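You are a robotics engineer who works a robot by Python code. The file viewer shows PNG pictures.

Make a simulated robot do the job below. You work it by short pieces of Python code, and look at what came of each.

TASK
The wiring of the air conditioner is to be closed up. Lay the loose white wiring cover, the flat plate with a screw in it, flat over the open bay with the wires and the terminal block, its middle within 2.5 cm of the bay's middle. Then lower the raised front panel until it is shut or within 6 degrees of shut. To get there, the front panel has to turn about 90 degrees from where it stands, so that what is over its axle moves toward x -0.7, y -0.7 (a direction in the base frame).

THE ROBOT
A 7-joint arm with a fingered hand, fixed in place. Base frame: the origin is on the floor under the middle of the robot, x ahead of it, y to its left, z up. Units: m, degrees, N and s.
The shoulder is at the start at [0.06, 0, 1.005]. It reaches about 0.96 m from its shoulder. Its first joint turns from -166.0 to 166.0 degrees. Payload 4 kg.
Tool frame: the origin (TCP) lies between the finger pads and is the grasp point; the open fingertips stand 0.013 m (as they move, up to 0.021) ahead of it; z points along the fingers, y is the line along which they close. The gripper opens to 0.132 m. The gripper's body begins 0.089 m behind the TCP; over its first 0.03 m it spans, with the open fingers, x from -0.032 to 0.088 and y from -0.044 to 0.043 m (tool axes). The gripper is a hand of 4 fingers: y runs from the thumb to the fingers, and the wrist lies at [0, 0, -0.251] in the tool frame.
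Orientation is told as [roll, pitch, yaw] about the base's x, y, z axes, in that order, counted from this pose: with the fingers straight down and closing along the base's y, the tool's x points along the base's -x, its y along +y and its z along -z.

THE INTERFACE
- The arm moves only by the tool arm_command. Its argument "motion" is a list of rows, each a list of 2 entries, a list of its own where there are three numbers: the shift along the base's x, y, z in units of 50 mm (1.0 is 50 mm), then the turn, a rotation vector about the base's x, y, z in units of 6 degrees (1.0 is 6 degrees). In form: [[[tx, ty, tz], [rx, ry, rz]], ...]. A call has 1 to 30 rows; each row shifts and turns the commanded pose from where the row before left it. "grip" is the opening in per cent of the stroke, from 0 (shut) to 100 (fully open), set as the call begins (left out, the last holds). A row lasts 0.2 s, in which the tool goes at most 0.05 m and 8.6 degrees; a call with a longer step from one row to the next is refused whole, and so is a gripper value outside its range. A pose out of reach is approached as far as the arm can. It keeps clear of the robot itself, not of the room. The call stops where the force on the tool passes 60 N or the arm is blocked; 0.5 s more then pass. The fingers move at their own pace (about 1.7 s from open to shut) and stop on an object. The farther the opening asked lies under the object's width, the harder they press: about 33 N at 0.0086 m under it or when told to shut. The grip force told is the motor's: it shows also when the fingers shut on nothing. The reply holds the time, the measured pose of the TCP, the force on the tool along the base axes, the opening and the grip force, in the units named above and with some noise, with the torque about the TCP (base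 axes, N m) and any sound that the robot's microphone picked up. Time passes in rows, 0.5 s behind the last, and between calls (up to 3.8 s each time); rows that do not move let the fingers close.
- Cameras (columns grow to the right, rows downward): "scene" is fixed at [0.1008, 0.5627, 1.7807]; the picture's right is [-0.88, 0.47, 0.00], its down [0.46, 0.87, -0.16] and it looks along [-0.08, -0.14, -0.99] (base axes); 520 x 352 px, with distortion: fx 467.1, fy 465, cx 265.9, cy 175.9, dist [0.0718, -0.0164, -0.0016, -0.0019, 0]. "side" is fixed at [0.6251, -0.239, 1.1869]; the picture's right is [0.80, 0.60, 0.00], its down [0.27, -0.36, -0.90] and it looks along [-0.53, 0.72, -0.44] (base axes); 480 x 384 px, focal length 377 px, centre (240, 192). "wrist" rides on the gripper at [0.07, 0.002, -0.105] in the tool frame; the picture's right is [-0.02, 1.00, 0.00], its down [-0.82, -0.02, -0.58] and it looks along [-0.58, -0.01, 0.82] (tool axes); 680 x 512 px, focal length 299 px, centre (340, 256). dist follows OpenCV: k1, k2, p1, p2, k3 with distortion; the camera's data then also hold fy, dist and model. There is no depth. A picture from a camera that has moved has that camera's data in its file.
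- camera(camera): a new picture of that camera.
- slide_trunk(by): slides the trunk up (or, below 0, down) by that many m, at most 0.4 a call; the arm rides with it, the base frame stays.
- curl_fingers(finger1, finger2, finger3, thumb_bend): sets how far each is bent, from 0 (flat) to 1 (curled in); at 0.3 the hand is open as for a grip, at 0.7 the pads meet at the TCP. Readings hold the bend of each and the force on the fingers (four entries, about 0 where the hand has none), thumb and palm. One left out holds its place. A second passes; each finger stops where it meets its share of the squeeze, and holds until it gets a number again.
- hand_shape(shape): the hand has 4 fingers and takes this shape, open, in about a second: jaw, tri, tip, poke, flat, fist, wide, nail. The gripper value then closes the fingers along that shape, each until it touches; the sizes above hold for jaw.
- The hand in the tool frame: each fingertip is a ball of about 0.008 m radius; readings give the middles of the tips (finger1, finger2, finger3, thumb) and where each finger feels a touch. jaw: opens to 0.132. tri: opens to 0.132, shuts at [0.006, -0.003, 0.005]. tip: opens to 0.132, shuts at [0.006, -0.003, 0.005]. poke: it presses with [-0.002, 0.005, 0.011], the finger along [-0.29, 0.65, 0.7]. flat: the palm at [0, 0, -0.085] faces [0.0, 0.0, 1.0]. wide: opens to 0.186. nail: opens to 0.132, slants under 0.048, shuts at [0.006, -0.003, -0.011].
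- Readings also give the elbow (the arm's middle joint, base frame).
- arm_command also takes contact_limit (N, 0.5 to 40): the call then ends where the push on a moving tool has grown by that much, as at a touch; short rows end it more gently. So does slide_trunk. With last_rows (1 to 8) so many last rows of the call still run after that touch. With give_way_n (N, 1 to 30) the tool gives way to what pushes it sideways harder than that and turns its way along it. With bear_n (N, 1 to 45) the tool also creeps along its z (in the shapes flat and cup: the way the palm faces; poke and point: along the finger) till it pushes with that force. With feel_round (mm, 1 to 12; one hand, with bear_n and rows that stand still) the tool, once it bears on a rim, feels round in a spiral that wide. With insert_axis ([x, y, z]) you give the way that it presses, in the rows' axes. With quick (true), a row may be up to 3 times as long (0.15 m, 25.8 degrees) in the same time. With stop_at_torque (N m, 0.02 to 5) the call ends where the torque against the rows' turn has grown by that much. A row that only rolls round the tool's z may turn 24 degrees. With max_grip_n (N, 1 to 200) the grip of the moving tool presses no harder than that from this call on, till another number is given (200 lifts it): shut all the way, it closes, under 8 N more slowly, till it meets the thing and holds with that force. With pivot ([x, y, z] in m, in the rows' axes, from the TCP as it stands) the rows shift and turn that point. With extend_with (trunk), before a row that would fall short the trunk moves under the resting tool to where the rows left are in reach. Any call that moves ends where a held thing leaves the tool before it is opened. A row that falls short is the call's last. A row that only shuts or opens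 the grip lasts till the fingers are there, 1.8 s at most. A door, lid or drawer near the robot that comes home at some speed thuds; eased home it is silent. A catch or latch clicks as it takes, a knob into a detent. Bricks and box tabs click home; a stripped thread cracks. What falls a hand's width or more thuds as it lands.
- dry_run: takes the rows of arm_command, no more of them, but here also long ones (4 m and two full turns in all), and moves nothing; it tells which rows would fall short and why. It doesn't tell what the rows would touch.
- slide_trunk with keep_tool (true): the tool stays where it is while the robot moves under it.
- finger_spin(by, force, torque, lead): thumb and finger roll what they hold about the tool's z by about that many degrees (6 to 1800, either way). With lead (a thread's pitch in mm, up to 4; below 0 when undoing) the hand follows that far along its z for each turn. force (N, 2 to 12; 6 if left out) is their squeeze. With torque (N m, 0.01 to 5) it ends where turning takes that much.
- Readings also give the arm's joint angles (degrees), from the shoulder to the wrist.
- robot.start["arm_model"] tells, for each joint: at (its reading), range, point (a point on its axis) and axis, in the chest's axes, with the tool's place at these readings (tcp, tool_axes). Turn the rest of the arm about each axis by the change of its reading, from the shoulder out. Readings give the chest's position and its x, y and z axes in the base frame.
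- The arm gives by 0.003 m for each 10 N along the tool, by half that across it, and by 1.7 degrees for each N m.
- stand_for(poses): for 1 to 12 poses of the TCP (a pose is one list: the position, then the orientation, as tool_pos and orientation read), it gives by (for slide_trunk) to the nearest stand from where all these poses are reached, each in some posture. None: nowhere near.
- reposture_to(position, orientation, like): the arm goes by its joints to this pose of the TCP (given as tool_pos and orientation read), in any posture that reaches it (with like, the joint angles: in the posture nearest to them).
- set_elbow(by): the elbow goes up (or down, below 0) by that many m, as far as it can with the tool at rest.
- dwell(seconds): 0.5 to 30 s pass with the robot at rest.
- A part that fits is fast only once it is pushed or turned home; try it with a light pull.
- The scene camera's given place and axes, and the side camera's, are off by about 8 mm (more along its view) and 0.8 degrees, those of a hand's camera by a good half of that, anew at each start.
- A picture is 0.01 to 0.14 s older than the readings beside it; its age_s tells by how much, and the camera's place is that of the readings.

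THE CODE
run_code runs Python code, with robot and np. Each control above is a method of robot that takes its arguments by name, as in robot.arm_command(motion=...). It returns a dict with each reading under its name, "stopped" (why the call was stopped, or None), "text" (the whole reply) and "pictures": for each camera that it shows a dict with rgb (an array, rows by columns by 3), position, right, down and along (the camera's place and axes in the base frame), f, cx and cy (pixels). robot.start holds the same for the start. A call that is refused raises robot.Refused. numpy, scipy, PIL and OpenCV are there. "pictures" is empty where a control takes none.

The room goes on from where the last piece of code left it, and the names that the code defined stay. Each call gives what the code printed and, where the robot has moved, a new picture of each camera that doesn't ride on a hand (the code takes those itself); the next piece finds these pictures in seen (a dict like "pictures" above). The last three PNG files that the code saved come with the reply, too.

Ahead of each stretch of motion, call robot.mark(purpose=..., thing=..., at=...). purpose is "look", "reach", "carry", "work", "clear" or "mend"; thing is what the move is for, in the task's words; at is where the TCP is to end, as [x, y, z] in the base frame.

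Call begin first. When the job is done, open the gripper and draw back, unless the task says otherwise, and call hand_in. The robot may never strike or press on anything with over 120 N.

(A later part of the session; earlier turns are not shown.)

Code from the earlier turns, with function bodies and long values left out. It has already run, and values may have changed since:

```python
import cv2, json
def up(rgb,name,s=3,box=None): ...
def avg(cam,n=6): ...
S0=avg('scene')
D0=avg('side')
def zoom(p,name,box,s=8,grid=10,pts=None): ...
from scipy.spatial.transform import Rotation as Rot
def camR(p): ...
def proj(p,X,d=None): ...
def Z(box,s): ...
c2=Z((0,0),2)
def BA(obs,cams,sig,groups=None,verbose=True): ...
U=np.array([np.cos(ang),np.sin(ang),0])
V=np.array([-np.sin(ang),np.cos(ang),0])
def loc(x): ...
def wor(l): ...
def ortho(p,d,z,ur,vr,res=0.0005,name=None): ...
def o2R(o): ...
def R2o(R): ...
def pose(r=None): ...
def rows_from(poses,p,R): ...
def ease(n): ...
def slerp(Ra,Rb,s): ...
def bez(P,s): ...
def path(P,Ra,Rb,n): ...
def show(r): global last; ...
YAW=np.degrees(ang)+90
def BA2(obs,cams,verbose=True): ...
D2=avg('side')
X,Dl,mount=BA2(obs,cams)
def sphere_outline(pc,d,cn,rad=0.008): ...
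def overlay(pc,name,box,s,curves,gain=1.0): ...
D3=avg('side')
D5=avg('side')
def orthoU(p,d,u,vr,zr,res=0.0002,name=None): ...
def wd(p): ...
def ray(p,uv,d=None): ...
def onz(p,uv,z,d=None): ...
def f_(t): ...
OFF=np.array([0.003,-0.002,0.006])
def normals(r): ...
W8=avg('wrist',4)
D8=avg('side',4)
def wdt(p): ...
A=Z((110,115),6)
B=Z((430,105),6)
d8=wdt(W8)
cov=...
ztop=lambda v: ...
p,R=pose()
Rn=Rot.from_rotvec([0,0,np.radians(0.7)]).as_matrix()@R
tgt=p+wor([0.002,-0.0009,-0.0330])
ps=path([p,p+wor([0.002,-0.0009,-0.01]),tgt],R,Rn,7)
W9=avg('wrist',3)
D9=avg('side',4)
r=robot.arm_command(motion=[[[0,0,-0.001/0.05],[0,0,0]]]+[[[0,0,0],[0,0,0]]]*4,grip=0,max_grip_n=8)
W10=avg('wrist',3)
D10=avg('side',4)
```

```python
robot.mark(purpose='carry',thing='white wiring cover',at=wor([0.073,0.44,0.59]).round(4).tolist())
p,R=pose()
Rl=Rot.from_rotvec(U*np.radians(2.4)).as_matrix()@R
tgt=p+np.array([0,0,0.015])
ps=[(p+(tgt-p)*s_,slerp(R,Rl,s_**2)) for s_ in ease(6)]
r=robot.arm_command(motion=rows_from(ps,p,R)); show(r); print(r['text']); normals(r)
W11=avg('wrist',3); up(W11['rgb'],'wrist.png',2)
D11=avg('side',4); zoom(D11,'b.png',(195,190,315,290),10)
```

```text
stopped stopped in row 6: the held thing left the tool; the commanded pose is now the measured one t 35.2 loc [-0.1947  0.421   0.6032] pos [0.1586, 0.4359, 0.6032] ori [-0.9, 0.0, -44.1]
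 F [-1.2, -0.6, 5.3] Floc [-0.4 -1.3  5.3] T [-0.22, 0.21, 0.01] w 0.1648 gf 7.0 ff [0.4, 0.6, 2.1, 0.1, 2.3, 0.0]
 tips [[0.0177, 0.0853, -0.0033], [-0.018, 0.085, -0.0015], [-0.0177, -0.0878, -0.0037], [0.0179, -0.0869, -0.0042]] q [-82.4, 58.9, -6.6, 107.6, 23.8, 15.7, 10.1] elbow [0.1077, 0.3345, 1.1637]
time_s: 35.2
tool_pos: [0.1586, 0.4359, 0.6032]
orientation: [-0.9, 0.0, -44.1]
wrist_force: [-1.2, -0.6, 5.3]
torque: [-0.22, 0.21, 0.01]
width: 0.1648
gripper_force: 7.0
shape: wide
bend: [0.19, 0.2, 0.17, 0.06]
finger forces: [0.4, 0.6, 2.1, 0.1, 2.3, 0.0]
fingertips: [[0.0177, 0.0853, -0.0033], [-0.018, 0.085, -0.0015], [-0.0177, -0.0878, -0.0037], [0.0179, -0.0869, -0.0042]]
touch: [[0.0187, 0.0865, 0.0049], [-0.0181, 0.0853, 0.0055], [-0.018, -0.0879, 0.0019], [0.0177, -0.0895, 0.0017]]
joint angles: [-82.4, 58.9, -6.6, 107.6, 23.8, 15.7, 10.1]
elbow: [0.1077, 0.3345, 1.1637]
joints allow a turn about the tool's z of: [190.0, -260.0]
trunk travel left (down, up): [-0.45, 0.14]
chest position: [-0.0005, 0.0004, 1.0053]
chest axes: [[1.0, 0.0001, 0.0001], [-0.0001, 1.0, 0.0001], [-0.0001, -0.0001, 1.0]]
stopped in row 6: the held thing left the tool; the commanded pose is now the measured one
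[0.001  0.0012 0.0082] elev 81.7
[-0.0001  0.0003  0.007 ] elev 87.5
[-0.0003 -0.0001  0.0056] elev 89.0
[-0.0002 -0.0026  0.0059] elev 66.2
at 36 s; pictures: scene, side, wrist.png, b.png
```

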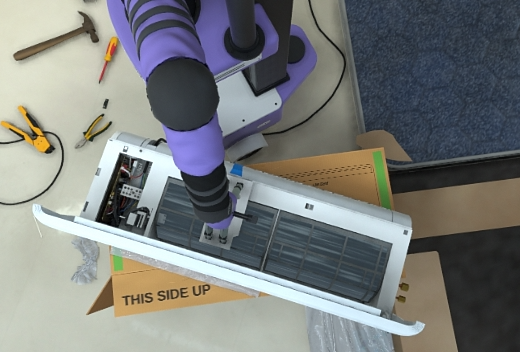

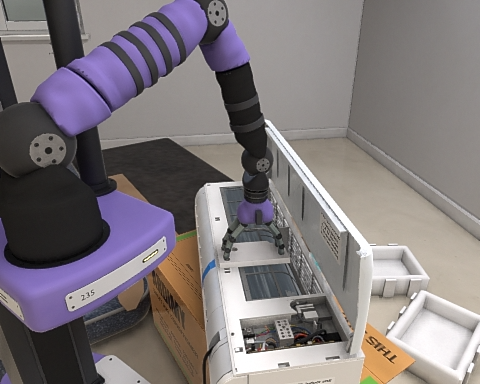

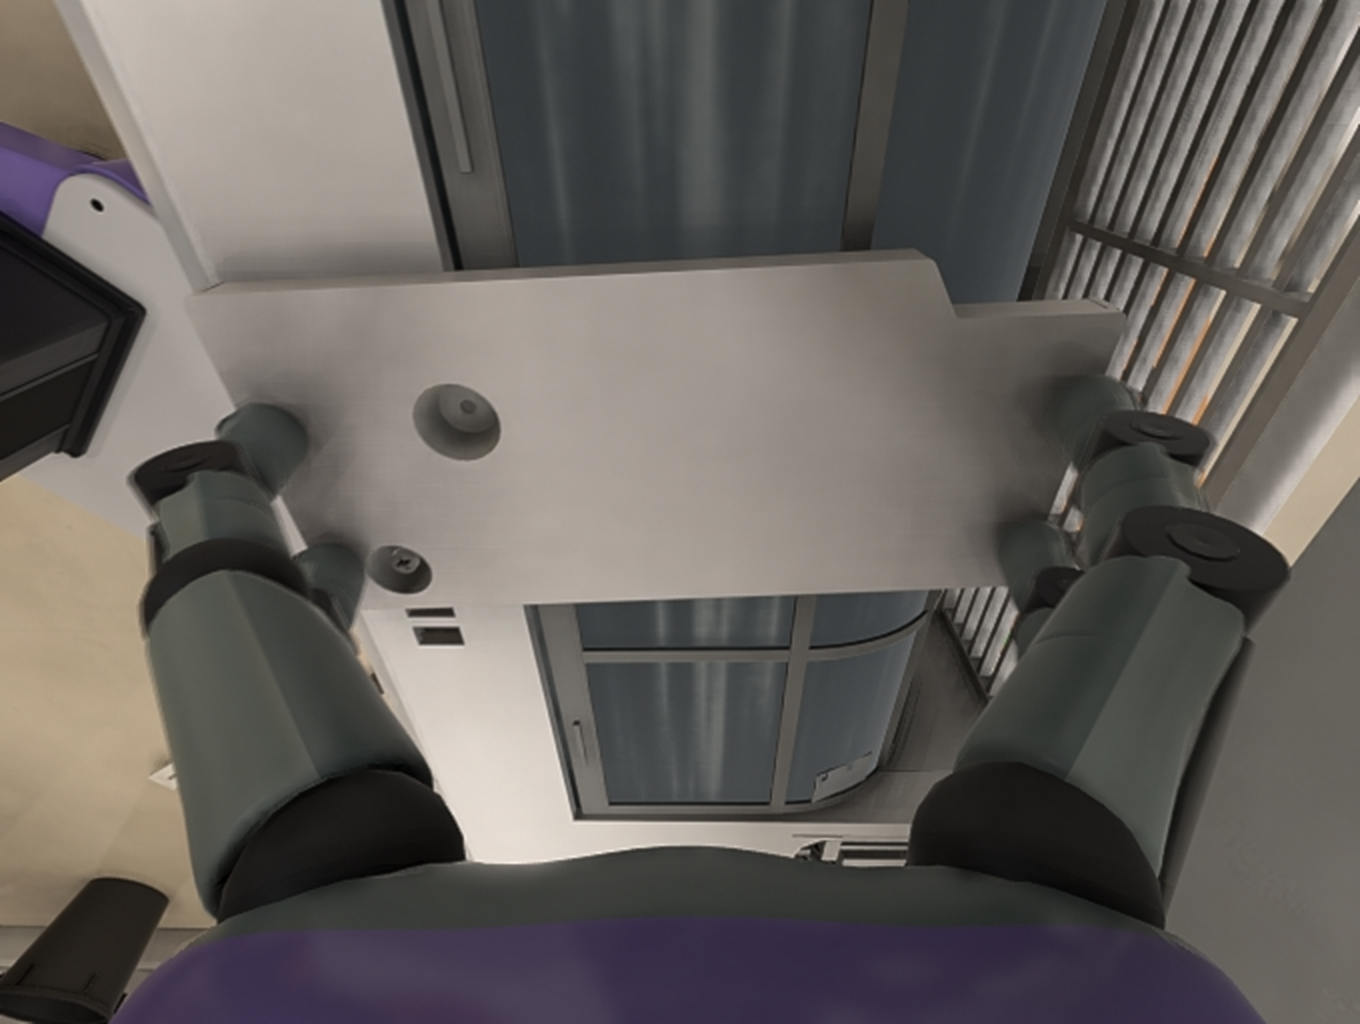

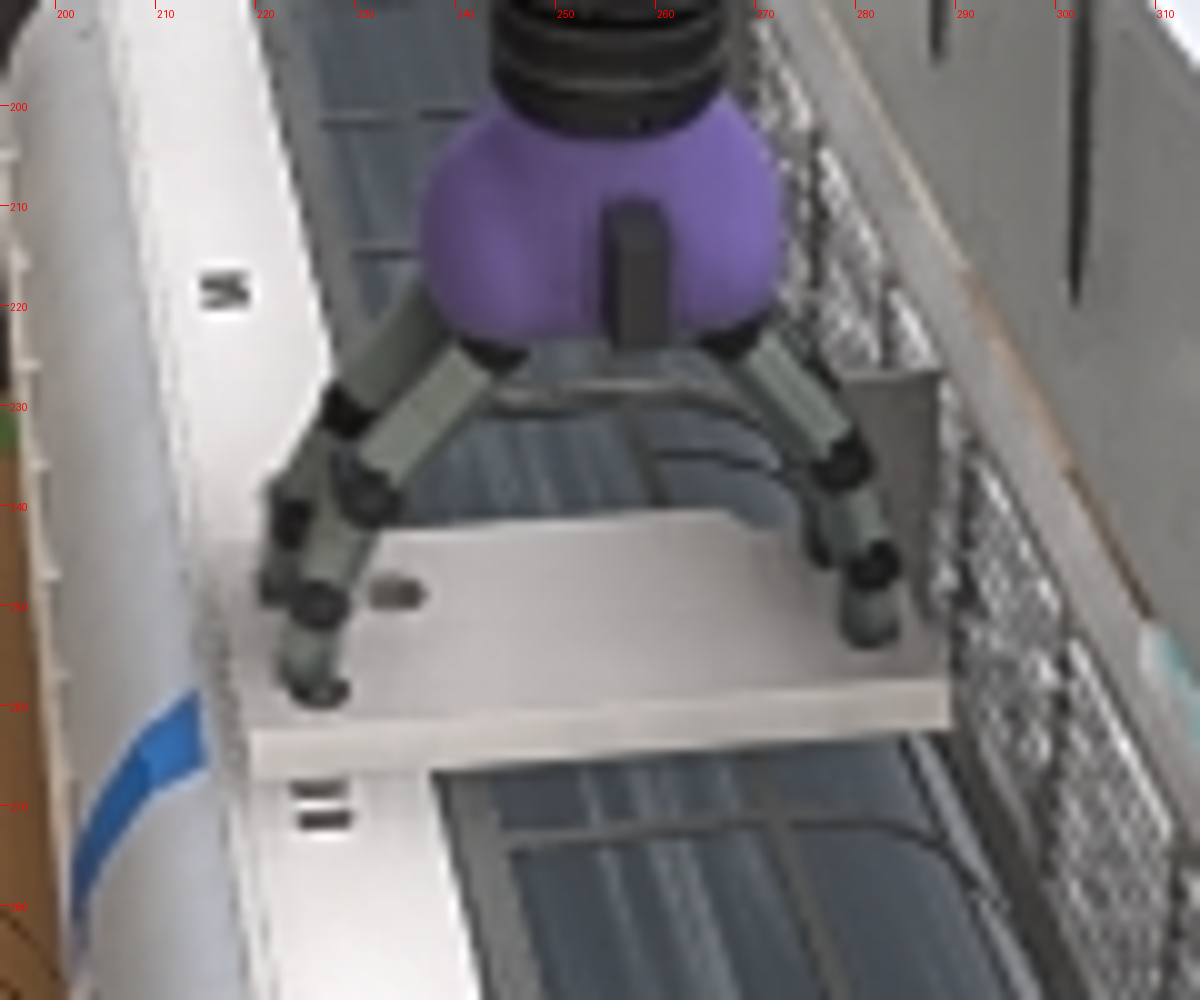

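```python
W12=avg('wrist',4); D12=avg('side',6); S12=avg('scene',6)
up(W12['rgb'],'wrist.png',2)
zoom(D12,'b.png',(195,190,315,290),10)
def shift(a_,b_,box):
    g1=cv2.cvtColor(a_['rgb'],cv2.COLOR_RGB2GRAY)[box[1]:box[3],box[0]:box[2]].astype(np.float32)
    g2=cv2.cvtColor(b_['rgb'],cv2.COLOR_RGB2GRAY)[box[1]:box[3],box[0]:box[2]].astype(np.float32)
    w_=np.eye(2,3,dtype=np.float32)
    cc,w_=cv2.findTransformECC(g1,g2,w_,cv2.MOTION_TRANSLATION); return w_[:,2].round(2),round(cc,3)
print('scene bay',shift(S0,S12,(95,140,150,215)),'right',shift(S0,S12,(340,215,420,290)),'tools',shift(S0,S12,(0,95,100,160)),'panel tip',shift(S0,S12,(25,195,70,235)))
print('side bay',shift(D0,D12,(225,300,345,380)),'panel',shift(D0,D12,(320,215,375,290)),'trays',shift(D0,D12,(380,240,480,380)))
```

```text
scene bay (array([0.25, 0.59], dtype=float32), 0.995) right (array([-0.17,  0.41], dtype=float32), 0.995) tools (array([ 0.  , -0.01], dtype=float32), 1.0) panel tip (array([-0.42,  0.36], dtype=float32), 0.883)
side bay (array([0.5, 0.5], dtype=float32), 0.987) panel (array([0.39, 0.5 ], dtype=float32), 0.971) trays (array([0.01, 0.02], dtype=float32), 1.0)
at 37 s; pictures: wrist.png, b.png
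```

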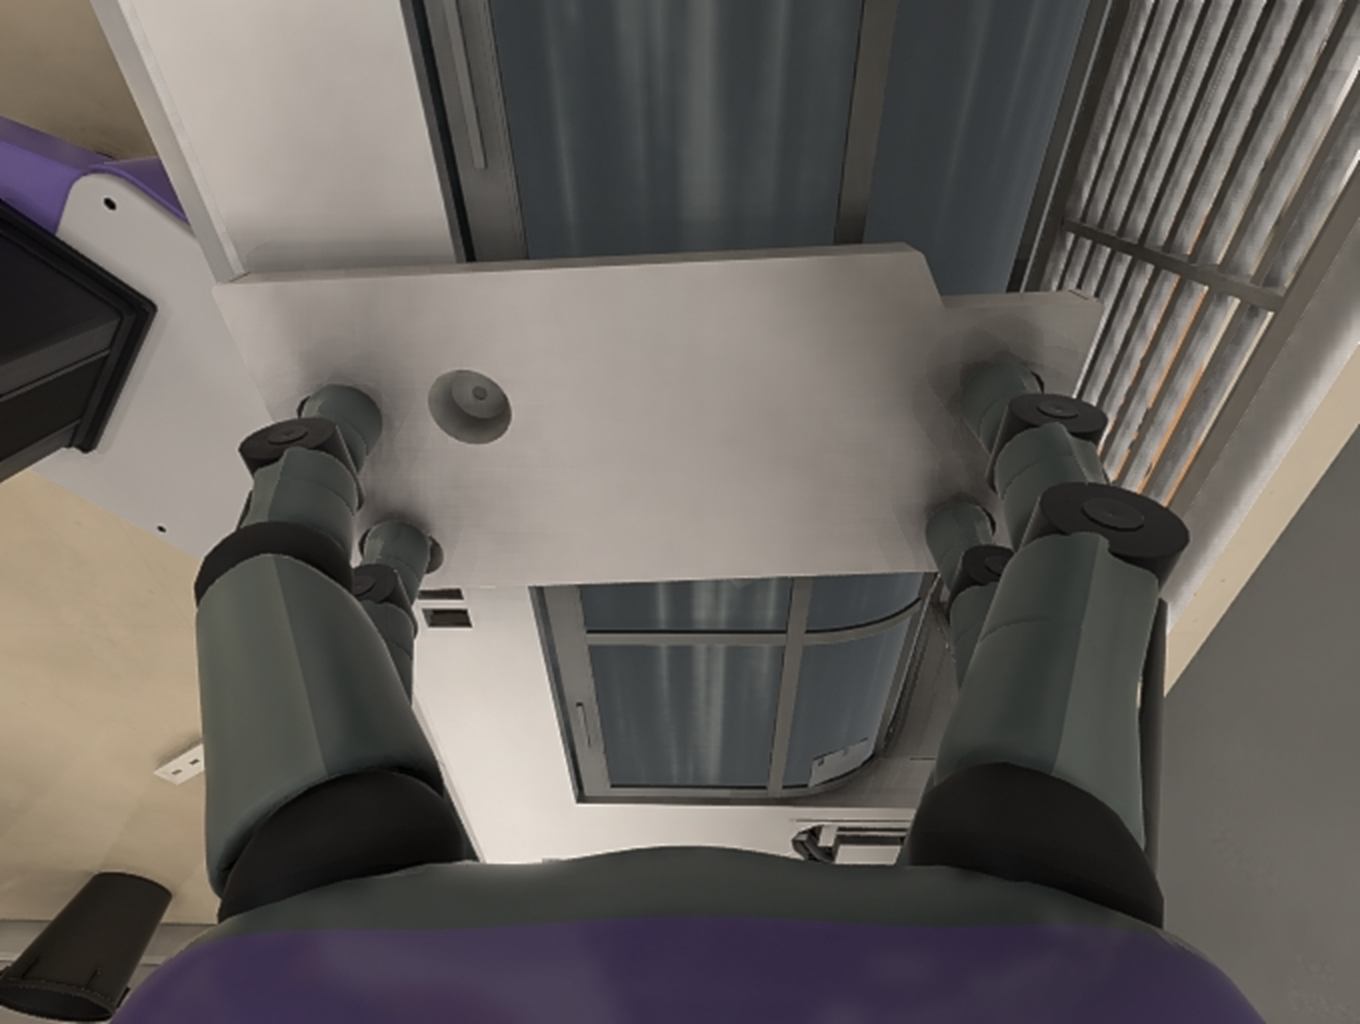

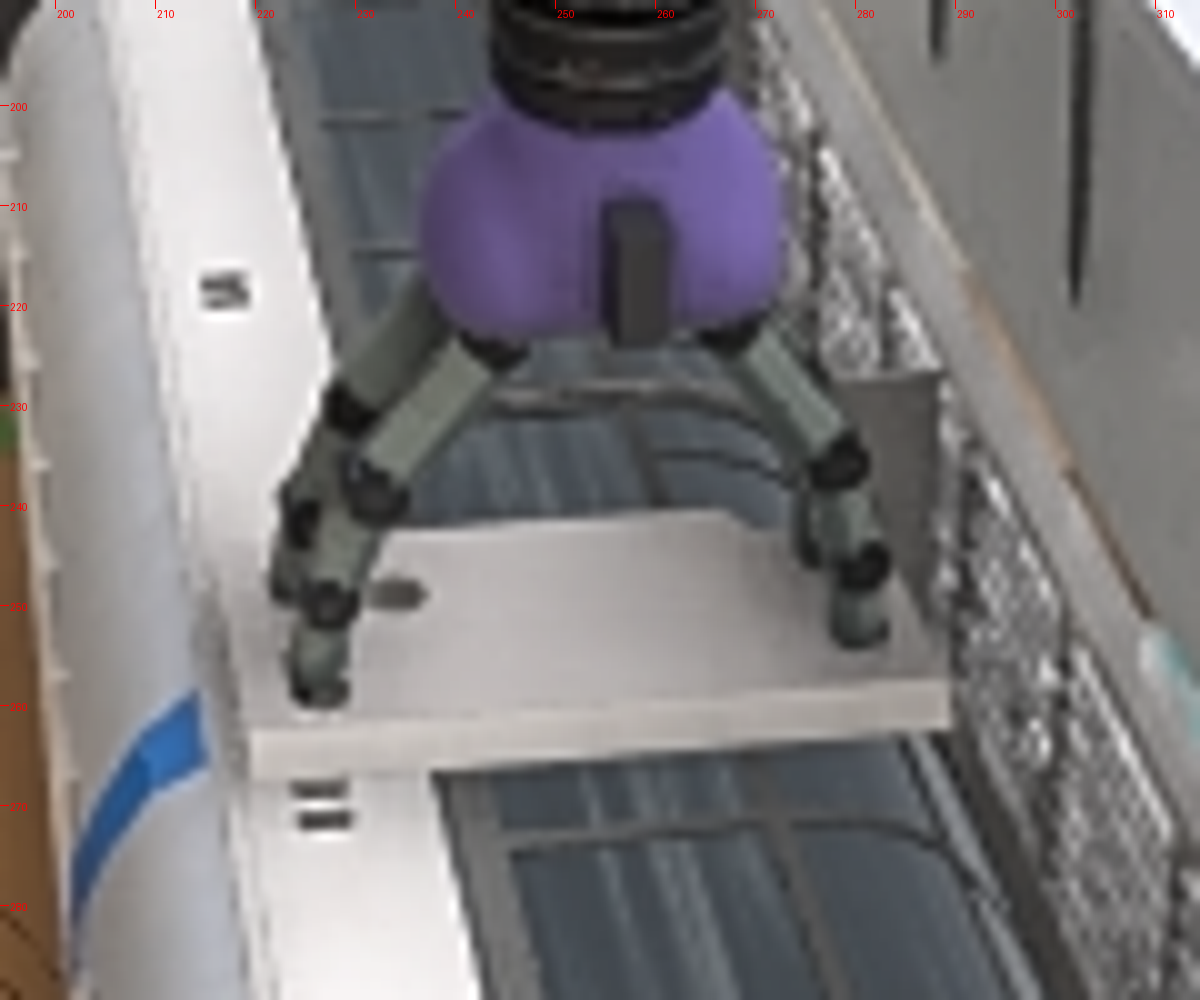

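```python
for nm,Dk in (('D2',D2),('D3',D3),('D5',D5),('D8',D8),('D9',D9),('D10',D10),('D11',D11),('D12',D12)):
    print(nm,shift(D0,Dk,(225,300,345,380)),shift(D0,Dk,(160,270,200,340)))
r=robot.dwell(seconds=0.5); show(r); print(r['text']); normals(r)
p,R=pose(); print([loc(p+R@np.array(t)).round(4).tolist() for t in r['fingertips']])
```

```text
D2 (array([ 0.05, -0.  ], dtype=float32), 0.999) (array([-0.02, -0.01], dtype=float32), 0.998)
D3 (array([0.04, 0.06], dtype=float32), 0.999) (array([-0.02, -0.01], dtype=float32), 0.998)
D5 (array([0.05, 0.01], dtype=float32), 0.999) (array([-0.  , -0.02], dtype=float32), 0.999)
D8 (array([ 0.26, -0.16], dtype=float32), 0.996) (array([ 0.  , -0.04], dtype=float32), 0.997)
D9 (array([ 0.27, -0.18], dtype=float32), 0.996) (array([ 0.01, -0.01], dtype=float32), 0.998)
D10 (array([ 0.27, -0.1 ], dtype=float32), 0.996) (array([ 0.03, -0.04], dtype=float32), 0.997)
D11 (array([0.48, 0.42], dtype=float32), 0.99) (array([0.01, 0.11], dtype=float32), 0.997)
D12 (array([0.5, 0.5], dtype=float32), 0.987) (array([0.  , 0.07], dtype=float32), 0.997)
stopped None t 37.1 loc [-0.1959  0.4208  0.6097] pos [0.1576, 0.4366, 0.6097] ori [-1.4, 0.3, -44.2]
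 F [0.5, -1.5, 25.8] Floc [ 1.4 -0.7 25.8] T [-0.46, 0.41, 0.11] w 0.1274 gf 8.0 ff [4.2, 4.7, 7.8, 0.0, 8.5, 0.0]
 tips [[0.0179, 0.0656, 0.0077], [-0.0185, 0.0657, 0.008], [-0.0182, -0.0702, 0.0057], [0.019, -0.0688, 0.0057]] q [-82.3, 58.0, -6.8, 107.5, 23.5, 17.1, 10.0] elbow [0.1081, 0.3322, 1.1681]
time_s: 37.1
tool_pos: [0.1576, 0.4366, 0.6097]
orientation: [-1.4, 0.3, -44.2]
wrist_force: [0.5, -1.5, 25.8]
mean force: [-0.96, -1.88, 24.5]
torque: [-0.46, 0.41, 0.11]
width: 0.1274
gripper_force: 8.0
shape: wide
bend: [0.35, 0.35, 0.32, 0.32]
finger forces: [4.2, 4.7, 7.8, 0.0, 8.5, 0.0]
fingertips: [[0.0179, 0.0656, 0.0077], [-0.0185, 0.0657, 0.008], [-0.0182, -0.0702, 0.0057], [0.019, -0.0688, 0.0057]]
touch: [[0.0182, 0.0696, 0.0149], [-0.0193, 0.0689, 0.0145], [-0.0146, -0.0756, 0.0127], [0.0184, -0.0764, 0.0118]]
joint angles: [-82.3, 58.0, -6.8, 107.5, 23.5, 17.1, 10.0]
elbow: [0.1081, 0.3322, 1.1681]
trunk travel left (down, up): [-0.45, 0.14]
chest position: [0.0002, 0.0005, 1.0048]
chest axes: [[1.0, 0.0001, 0.0003], [-0.0001, 1.0, 0.0009], [-0.0003, -0.0009, 1.0]]
[0.0003 0.004  0.0072] elev 60.9
[-0.0008  0.0032  0.0065] elev 63.8
[ 0.0036 -0.0054  0.007 ] elev 52.4
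[-0.0006 -0.0076  0.0061] elev 38.8
[[-0.2145, 0.486, 0.6005], [-0.1781, 0.4865, 0.6], [-0.177, 0.3507, 0.6056], [-0.2142, 0.3517, 0.6058]]
at 37 s; pictures: scene, side
```

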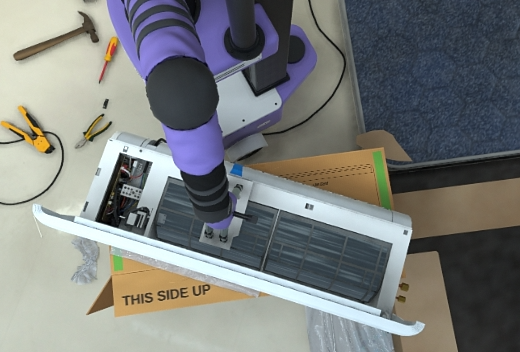

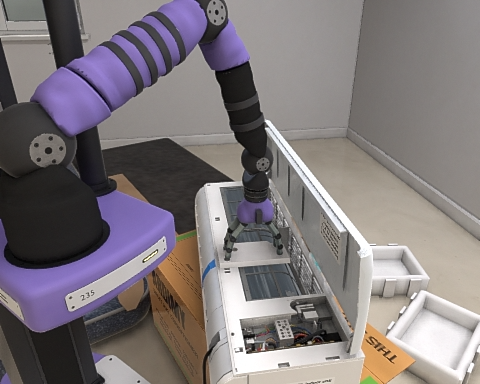

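```python
robot.mark(purpose='mend',thing='white wiring cover',at=wor([-0.195,0.422,0.616]).round(4).tolist())
pc=wor([-0.1947,0.421,0.6032]); Rc=o2R([-0.9,0.0,-44.1])
Rs=Rot.from_rotvec(U*np.radians(2.2)).as_matrix()@o2R([0,0,YAW-90+0.7])
tgt=wor([-0.1947,0.4215,0.6145])
ps=[(pc+(tgt-pc)*s_,slerp(Rc,Rs,s_)) for s_ in (0.45,0.8,1.0)]
r=robot.arm_command(motion=rows_from(ps,pc,Rc),grip=69); show(r); print(r['text']); normals(r)
p,R=pose(); print([loc(p+R@np.array(t)).round(4).tolist() for t in r['fingertips']])
W13=avg('wrist',3); up(W13['rgb'],'wrist.png',2)
D13=avg('side',4); zoom(D13,'b.png',(195,190,315,290),10); print(shift(D0,D13,(225,300,345,380)))
```

```text
stopped None t 38.4 loc [-0.1943  0.4234  0.6132] pos [0.1605, 0.4373, 0.6132] ori [2.2, 0.1, -44.1]
 F [1.3, 0.8, 4.6] Floc [0.4 1.5 4.6] T [-0.26, 0.26, 0.07] w 0.1287 gf 0.1 ff [0.0, 0.0, 2.5, 0.0, 2.4, 0.0]
 tips [[0.0175, 0.0731, 0.0053], [-0.018, 0.0732, 0.0049], [-0.0185, -0.0734, 0.0049], [0.0179, -0.0731, 0.0037]] q [-83.6, 56.7, -7.2, 110.4, 23.9, 12.4, 10.5] elbow [0.1023, 0.3271, 1.1761]
time_s: 38.4
tool_pos: [0.1605, 0.4373, 0.6132]
orientation: [2.2, 0.1, -44.1]
wrist_force: [1.3, 0.8, 4.6]
torque: [-0.26, 0.26, 0.07]
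width: 0.1287
gripper_force: 0.1
shape: wide
bend: [0.31, 0.31, 0.3, 0.31]
finger forces: [0.0, 0.0, 2.5, 0.0, 2.4, 0.0]
fingertips: [[0.0175, 0.0731, 0.0053], [-0.018, 0.0732, 0.0049], [-0.0185, -0.0734, 0.0049], [0.0179, -0.0731, 0.0037]]
touch: [-, -, [-0.0164, -0.0747, 0.0114], [0.0179, -0.0769, 0.011]]
joint angles: [-83.6, 56.7, -7.2, 110.4, 23.9, 12.4, 10.5]
elbow: [0.1023, 0.3271, 1.1761]
joints allow a turn about the tool's z of: [180.0, -270.0]
trunk travel left (down, up): [-0.45, 0.14]
chest position: [-0.0001, -0.0012, 1.004]
chest axes: [[1.0, 0.0001, 0.0], [-0.0001, 1.0, 0.0], [0.0, 0.0, 1.0]]
[nan nan nan] elev nan
[nan nan nan] elev nan
[ 0.0021 -0.0013  0.0065] elev 78.7
[ 0.     -0.0038  0.0073] elev 62.5
[[-0.2127, 0.4964, 0.6107], [-0.1772, 0.4969, 0.6111], [-0.1749, 0.3504, 0.6055], [-0.2113, 0.3502, 0.6067]]
(array([ 0.5 , -0.19], dtype=float32), 0.997)
at 39 s; pictures: scene, side, wrist.png, b.png
```

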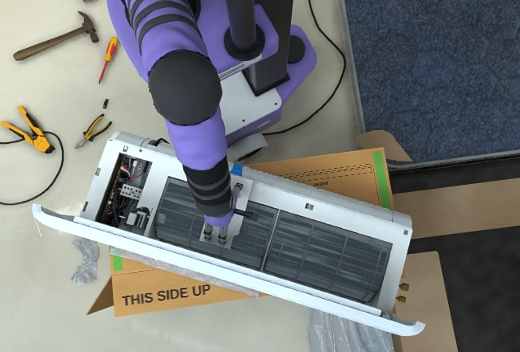

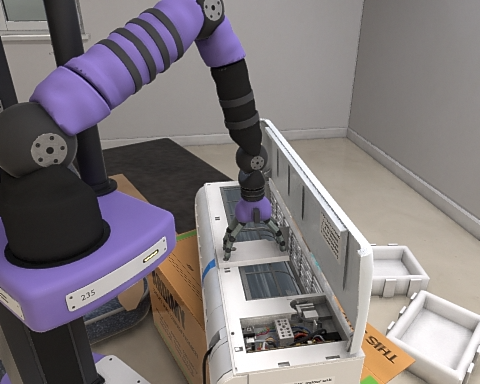

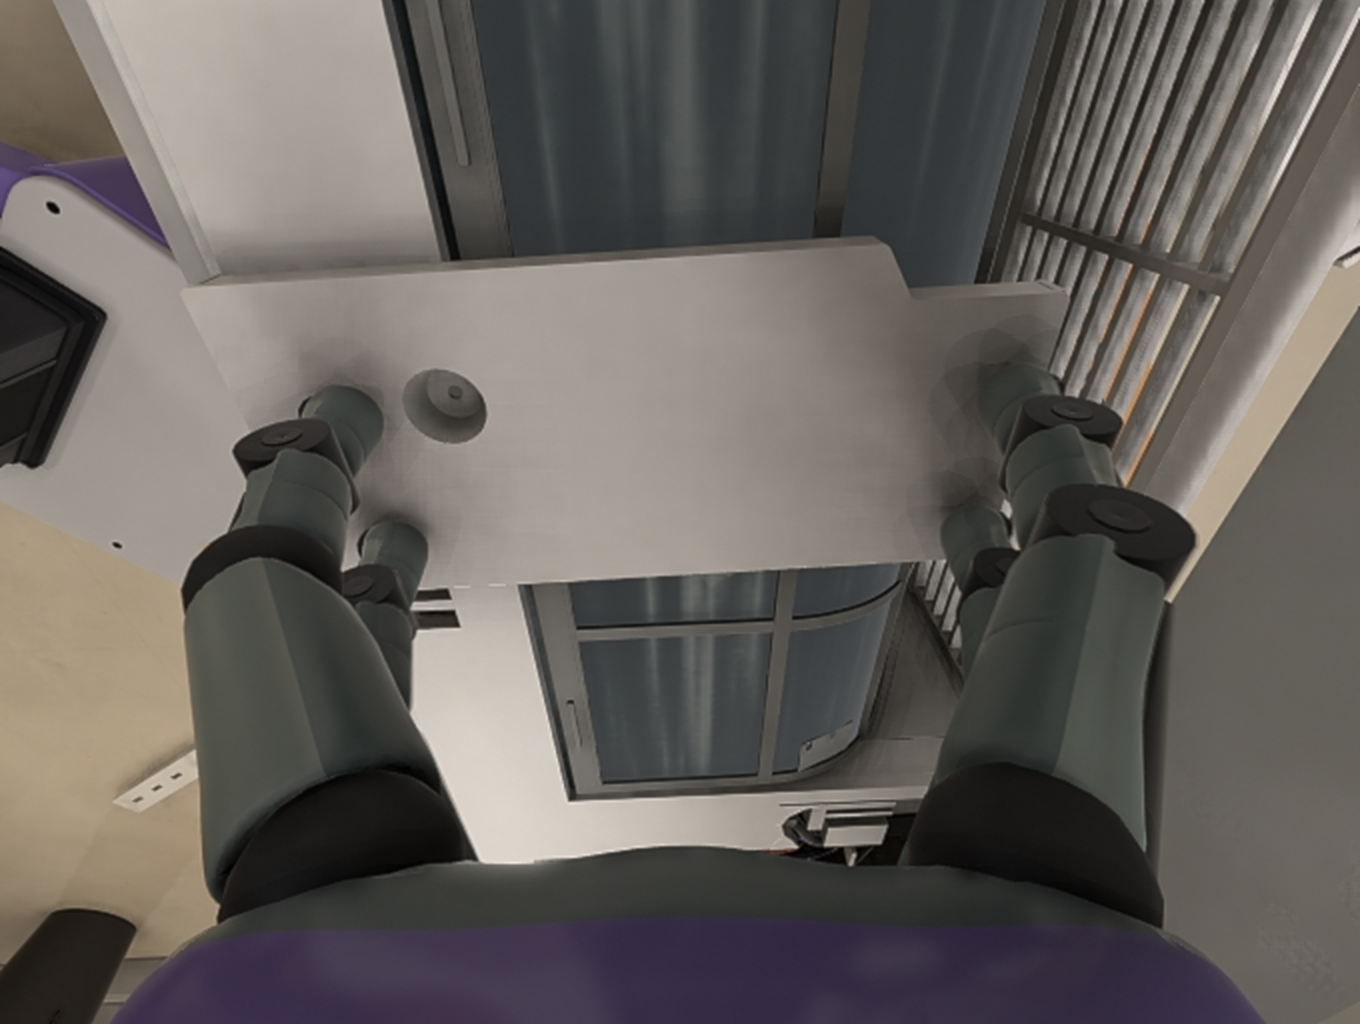

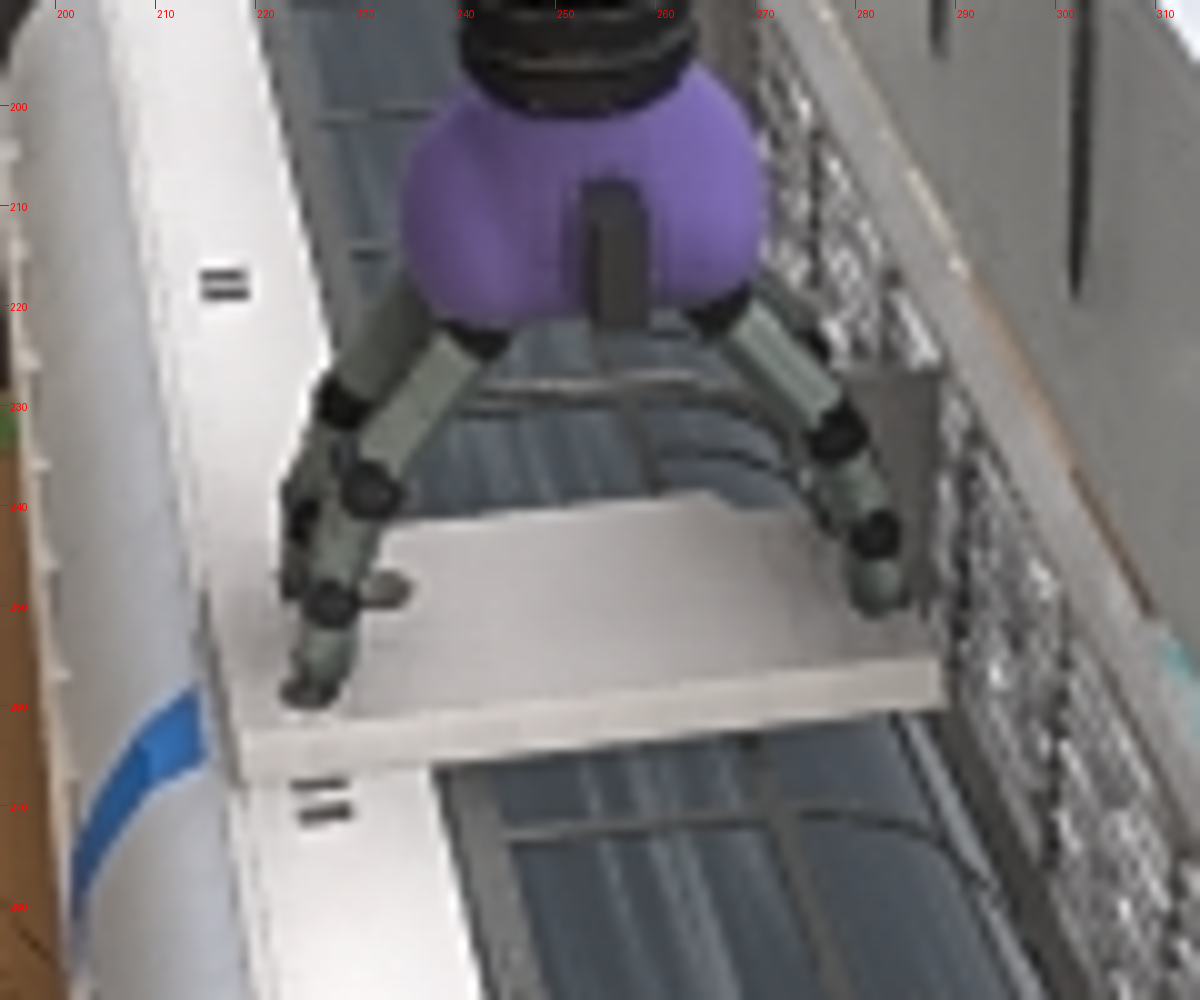

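```python
robot.mark(purpose='carry',thing='white wiring cover',at=wor([0.076,0.445,0.613]).round(4).tolist())
p,R=pose()
ps=path([p,p+wor([0.03,-0.017,0]),p+wor([0.09,-0.018,0])],R,R,13)
r=robot.arm_command(motion=rows_from(ps,p,R),bear_n=5); show(r); print(r['text'])
p,R=pose(); print([loc(p+R@np.array(t)).round(4).tolist() for t in r['fingertips']])
W14=avg('wrist',3); up(W14['rgb'],'wrist.png',2)
D14=avg('side',4); zoom(D14,'b.png',(195,210,335,330),9); print(shift(D0,D14,(225,320,345,380)))
```

```text
stopped None t 42.2 loc [-0.1047  0.4036  0.6154] pos [0.2102, 0.3601, 0.6154] ori [1.8, 0.1, -44.3]
 F [-0.5, 2.7, 6.9] Floc [-2.3  1.6  6.9] T [-0.36, 0.32, -0.12] w 0.1285 gf 0.1 ff [0.0, 0.0, 5.3, 0.0, 1.2, 0.0]
 tips [[0.0183, 0.072, 0.0056], [-0.0183, 0.0727, 0.0058], [-0.018, -0.0718, 0.0061], [0.0184, -0.0718, 0.0051]] q [-69.5, 53.9, -1.9, 121.9, 19.4, 2.7, 3.3] elbow [0.1722, 0.2993, 1.192]
time_s: 42.2
tool_pos: [0.2102, 0.3601, 0.6154]
orientation: [1.8, 0.1, -44.3]
wrist_force: [-0.5, 2.7, 6.9]
torque: [-0.36, 0.32, -0.12]
width: 0.1285
gripper_force: 0.1
shape: wide
bend: [0.31, 0.31, 0.31, 0.31]
finger forces: [0.0, 0.0, 5.3, 0.0, 1.2, 0.0]
fingertips: [[0.0183, 0.072, 0.0056], [-0.0183, 0.0727, 0.0058], [-0.018, -0.0718, 0.0061], [0.0184, -0.0718, 0.0051]]
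touch: [-, -, [-0.0153, -0.0765, 0.0124], [0.0177, -0.0724, 0.0116]]
joint angles: [-69.5, 53.9, -1.9, 121.9, 19.4, 2.7, 3.3]
elbow: [0.1722, 0.2993, 1.192]
joints allow a turn about the tool's z of: [230.0, -270.0]
trunk travel left (down, up): [-0.45, 0.14]
chest position: [-0.0002, -0.0011, 1.004]
chest axes: [[1.0, 0.0001, 0.0], [-0.0001, 1.0, 0.0], [0.0, 0.0, 1.0]]
[[-0.1236, 0.4756, 0.6121], [-0.087, 0.4766, 0.6119], [-0.086, 0.3322, 0.607], [-0.1224, 0.3318, 0.6081]]
(array([ 0.54, -0.16], dtype=float32), 0.998)
at 42 s; pictures: scene, side, wrist.png, b.png
```

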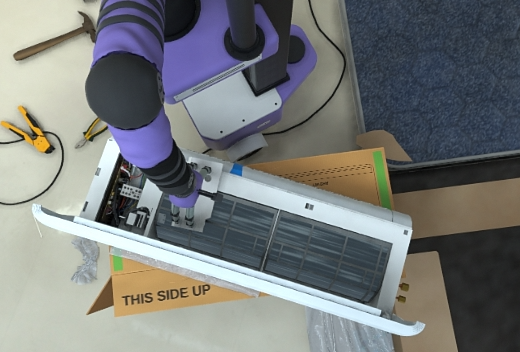

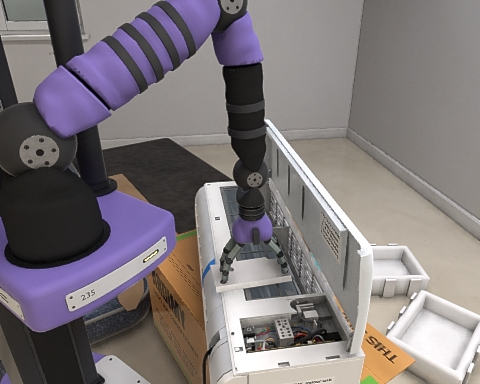

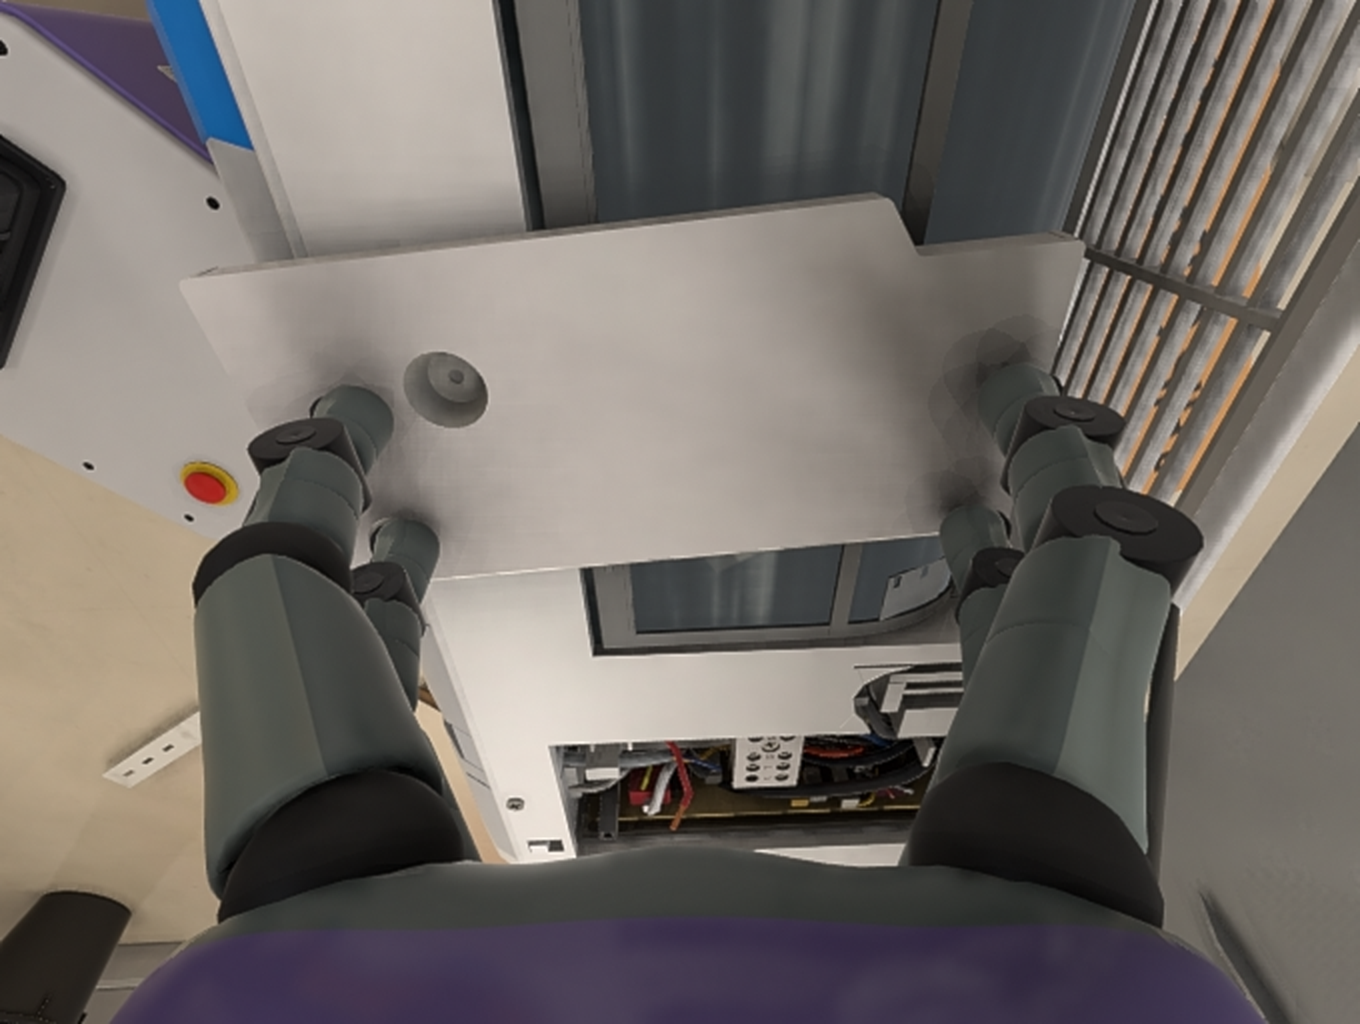

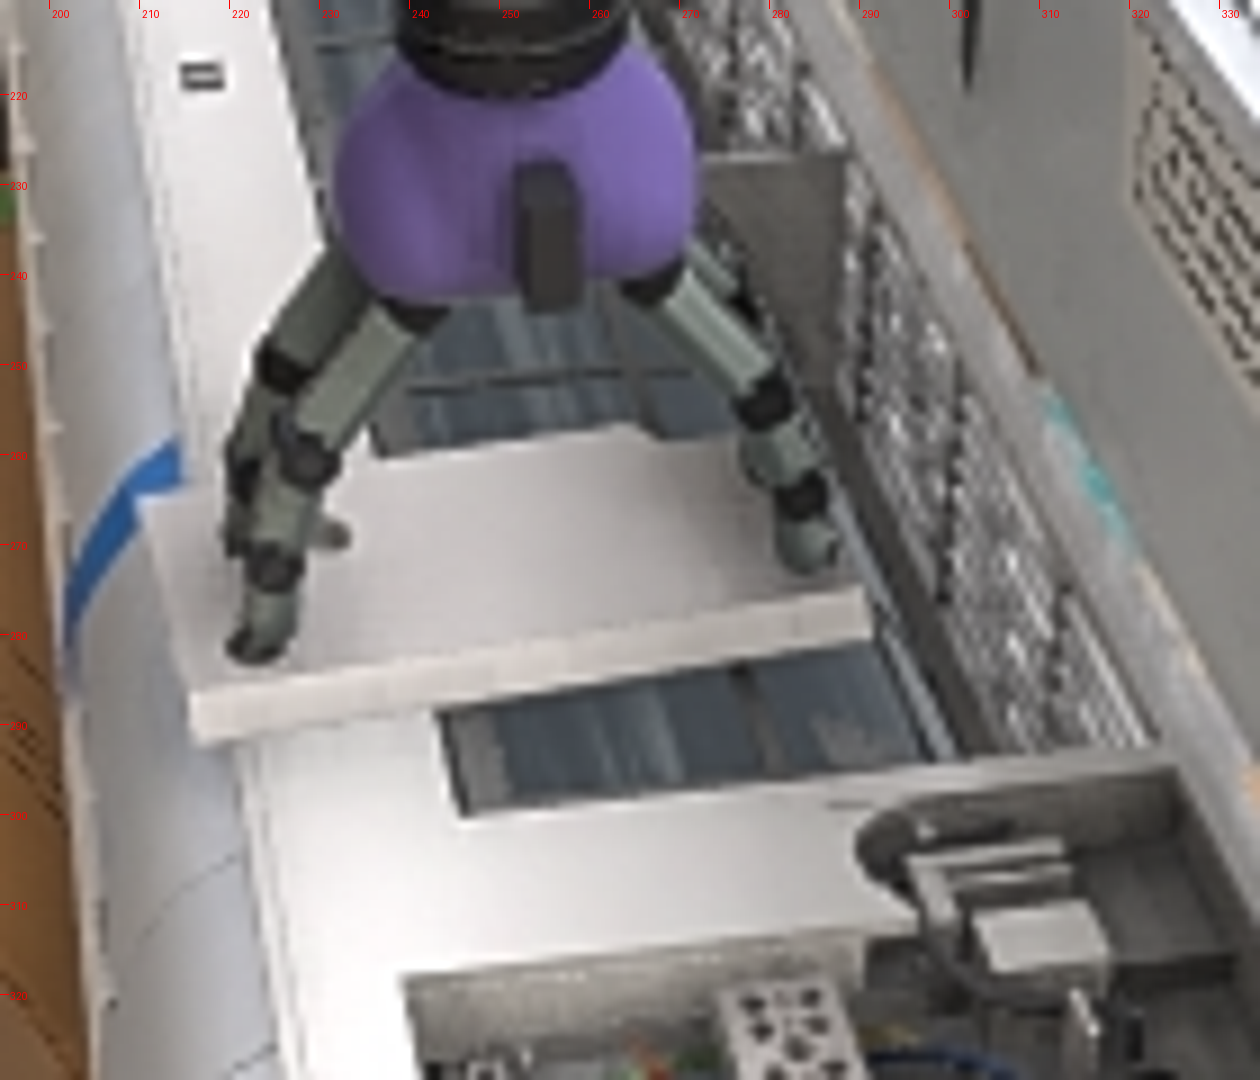

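```python
def cover_pose(W,pts,z=0.600):
    d=wdt(W); model={'cNR':(-0.0465,-0.0915),'cFR':(-0.0357,0.0915),'n1':(-0.0473,0.0505),'n2':(-0.036,0.058),'s2':(-0.018,-0.046),'s1':(0.0228,-0.071),'cNL':(0.0357,-0.0915),'cFL':(0.037,0.0915)}
    P=np.array([loc(onz(W,uv,z,d))[:2] for uv in pts.values()]); Q=np.array([model[k] for k in pts])
    a_=P-P.mean(0); b_=Q-Q.mean(0); th=np.arctan2((b_[:,0]*a_[:,1]-b_[:,1]*a_[:,0]).sum(),(a_*b_).sum())
    R2=np.array([[np.cos(th),-np.sin(th)],[np.sin(th),np.cos(th)]]); c_=P.mean(0)-R2@Q.mean(0)
    print('centre',c_.round(4),'yaw',round(np.degrees(th),2),'scale',round(np.linalg.norm(a_)/np.linalg.norm(b_),4),'res',(P-(Q@R2.T+c_)).round(4).tolist())
    return c_,th
cover_pose(W14,{'cNR':c2(177,281),'cFR':c2(1086,241),'n1':c2(890,197),'n2':c2(919,255),'s2':c2(446,390)})
d=wdt(W14)
for n,uv in (('filter corner',c2(593,657)),('bay near corner',c2(549,746)),('hole',c2(515,803))): print(n,loc(onz(W14,uv,0.589,d)).round(4))
TIP=np.array([0,-0.072,0.012])
def drag(dl,dyaw,n,dpitch=0,ctrl=None):
    p,R=pose(); t0=p+R@TIP
    R1=Rot.from_rotvec([0,0,np.radians(dyaw)]).as_matrix()@Rot.from_rotvec(V*np.radians(dpitch)).as_matrix()@R
    P=[t0]+([t0+wor(ctrl)] if ctrl is not None else [])+[t0+wor(dl)]
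    ps=[(t-Q@TIP,Q) for t,Q in path(P,R,R1,n)]
    return rows_from(ps,p,R)
print(robot.dry_run(motion=drag([0.18,0,0],-5,20))['text'])
```

```text
centre [-0.1103  0.3952] yaw 4.5 scale 0.9925 res [[0.0001, 0.0008], [0.0003, -0.0005], [-0.0001, -0.0001], [-0.0001, -0.0006], [-0.0001, 0.0004]]
filter corner [-0.0225  0.37    0.589 ]
bay near corner [0.027  0.3481 0.589 ]
hole [0.0665 0.3281 0.589 ]
every row is in reach
fingertips at the last pose, as now bent (base frame): [[0.386, 0.29, 0.611], [0.409, 0.263, 0.611], [0.3, 0.169, 0.603], [0.277, 0.196, 0.604]]
at 42 s; pictures: scene, side
```

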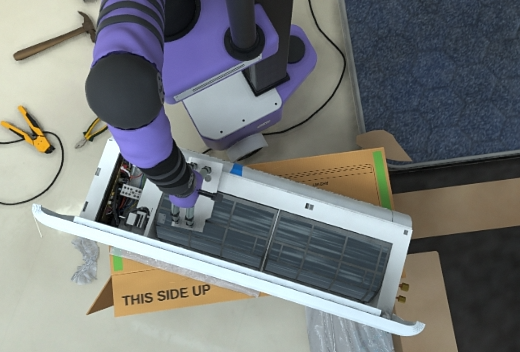

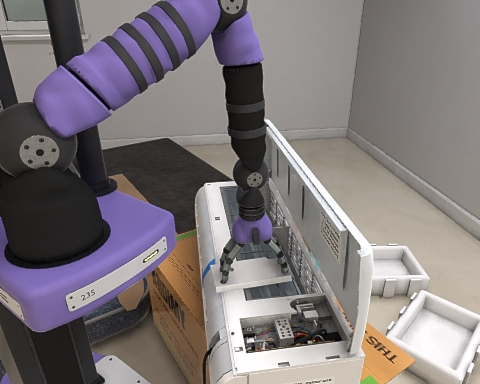

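```python
r=robot.arm_command(motion=drag([0.08,0,0],-2.5,13,dpitch=-0.8),bear_n=5); show(r); print(r['text'])
p,R=pose(); print([loc(p+R@np.array(t)).round(4).tolist() for t in r['fingertips']])
W15=avg('wrist',3); up(W15['rgb'],'wrist.png',2)
D15=avg('side',4); zoom(D15,'b.png',(195,240,355,370),8); print(shift(D0,D15,(225,340,345,380)))
```

```text
stopped None t 45.3 loc [-0.0209  0.4042  0.6141] pos [0.27, 0.3015, 0.6141] ori [1.9, -0.3, -47.0]
 F [-1.0, 0.2, 5.0] Floc [-0.9 -0.6  5. ] T [-0.14, 0.36, -0.09] w 0.1292 gf 0.1 ff [0.0, 0.1, 0.0, 0.0, 4.9, 0.0]
 tips [[0.0183, 0.072, 0.0056], [-0.0183, 0.0727, 0.0058], [-0.018, -0.0718, 0.0061], [0.0182, -0.0721, 0.0064]] q [-56.2, 53.2, -0.4, 126.1, 14.2, -1.2, -1.3] elbow [0.2351, 0.2644, 1.1967]
time_s: 45.3
tool_pos: [0.27, 0.3015, 0.6141]
orientation: [1.9, -0.3, -47.0]
wrist_force: [-1.0, 0.2, 5.0]
torque: [-0.14, 0.36, -0.09]
width: 0.1292
gripper_force: 0.1
shape: wide
bend: [0.31, 0.31, 0.31, 0.31]
finger forces: [0.0, 0.1, 0.0, 0.0, 4.9, 0.0]
fingertips: [[0.0183, 0.072, 0.0056], [-0.0183, 0.0727, 0.0058], [-0.018, -0.0718, 0.0061], [0.0182, -0.0721, 0.0064]]
touch: [-, -, -, [0.0188, -0.0769, 0.0119]]
joint angles: [-56.2, 53.2, -0.4, 126.1, 14.2, -1.2, -1.3]
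elbow: [0.2351, 0.2644, 1.1967]
joints allow a turn about the tool's z of: [250.0, -280.0]
trunk travel left (down, up): [-0.45, 0.14]
chest position: [-0.0001, -0.0012, 1.004]
chest axes: [[1.0, 0.0001, 0.0], [-0.0001, 1.0, 0.0], [0.0, 0.0, 1.0]]
[[-0.0365, 0.477, 0.6108], [0.0001, 0.4763, 0.6108], [-0.0056, 0.332, 0.6057], [-0.0418, 0.3331, 0.6052]]
(array([ 0.62, -0.1 ], dtype=float32), 0.996)
at 45 s; pictures: scene, side, wrist.png, b.png
```

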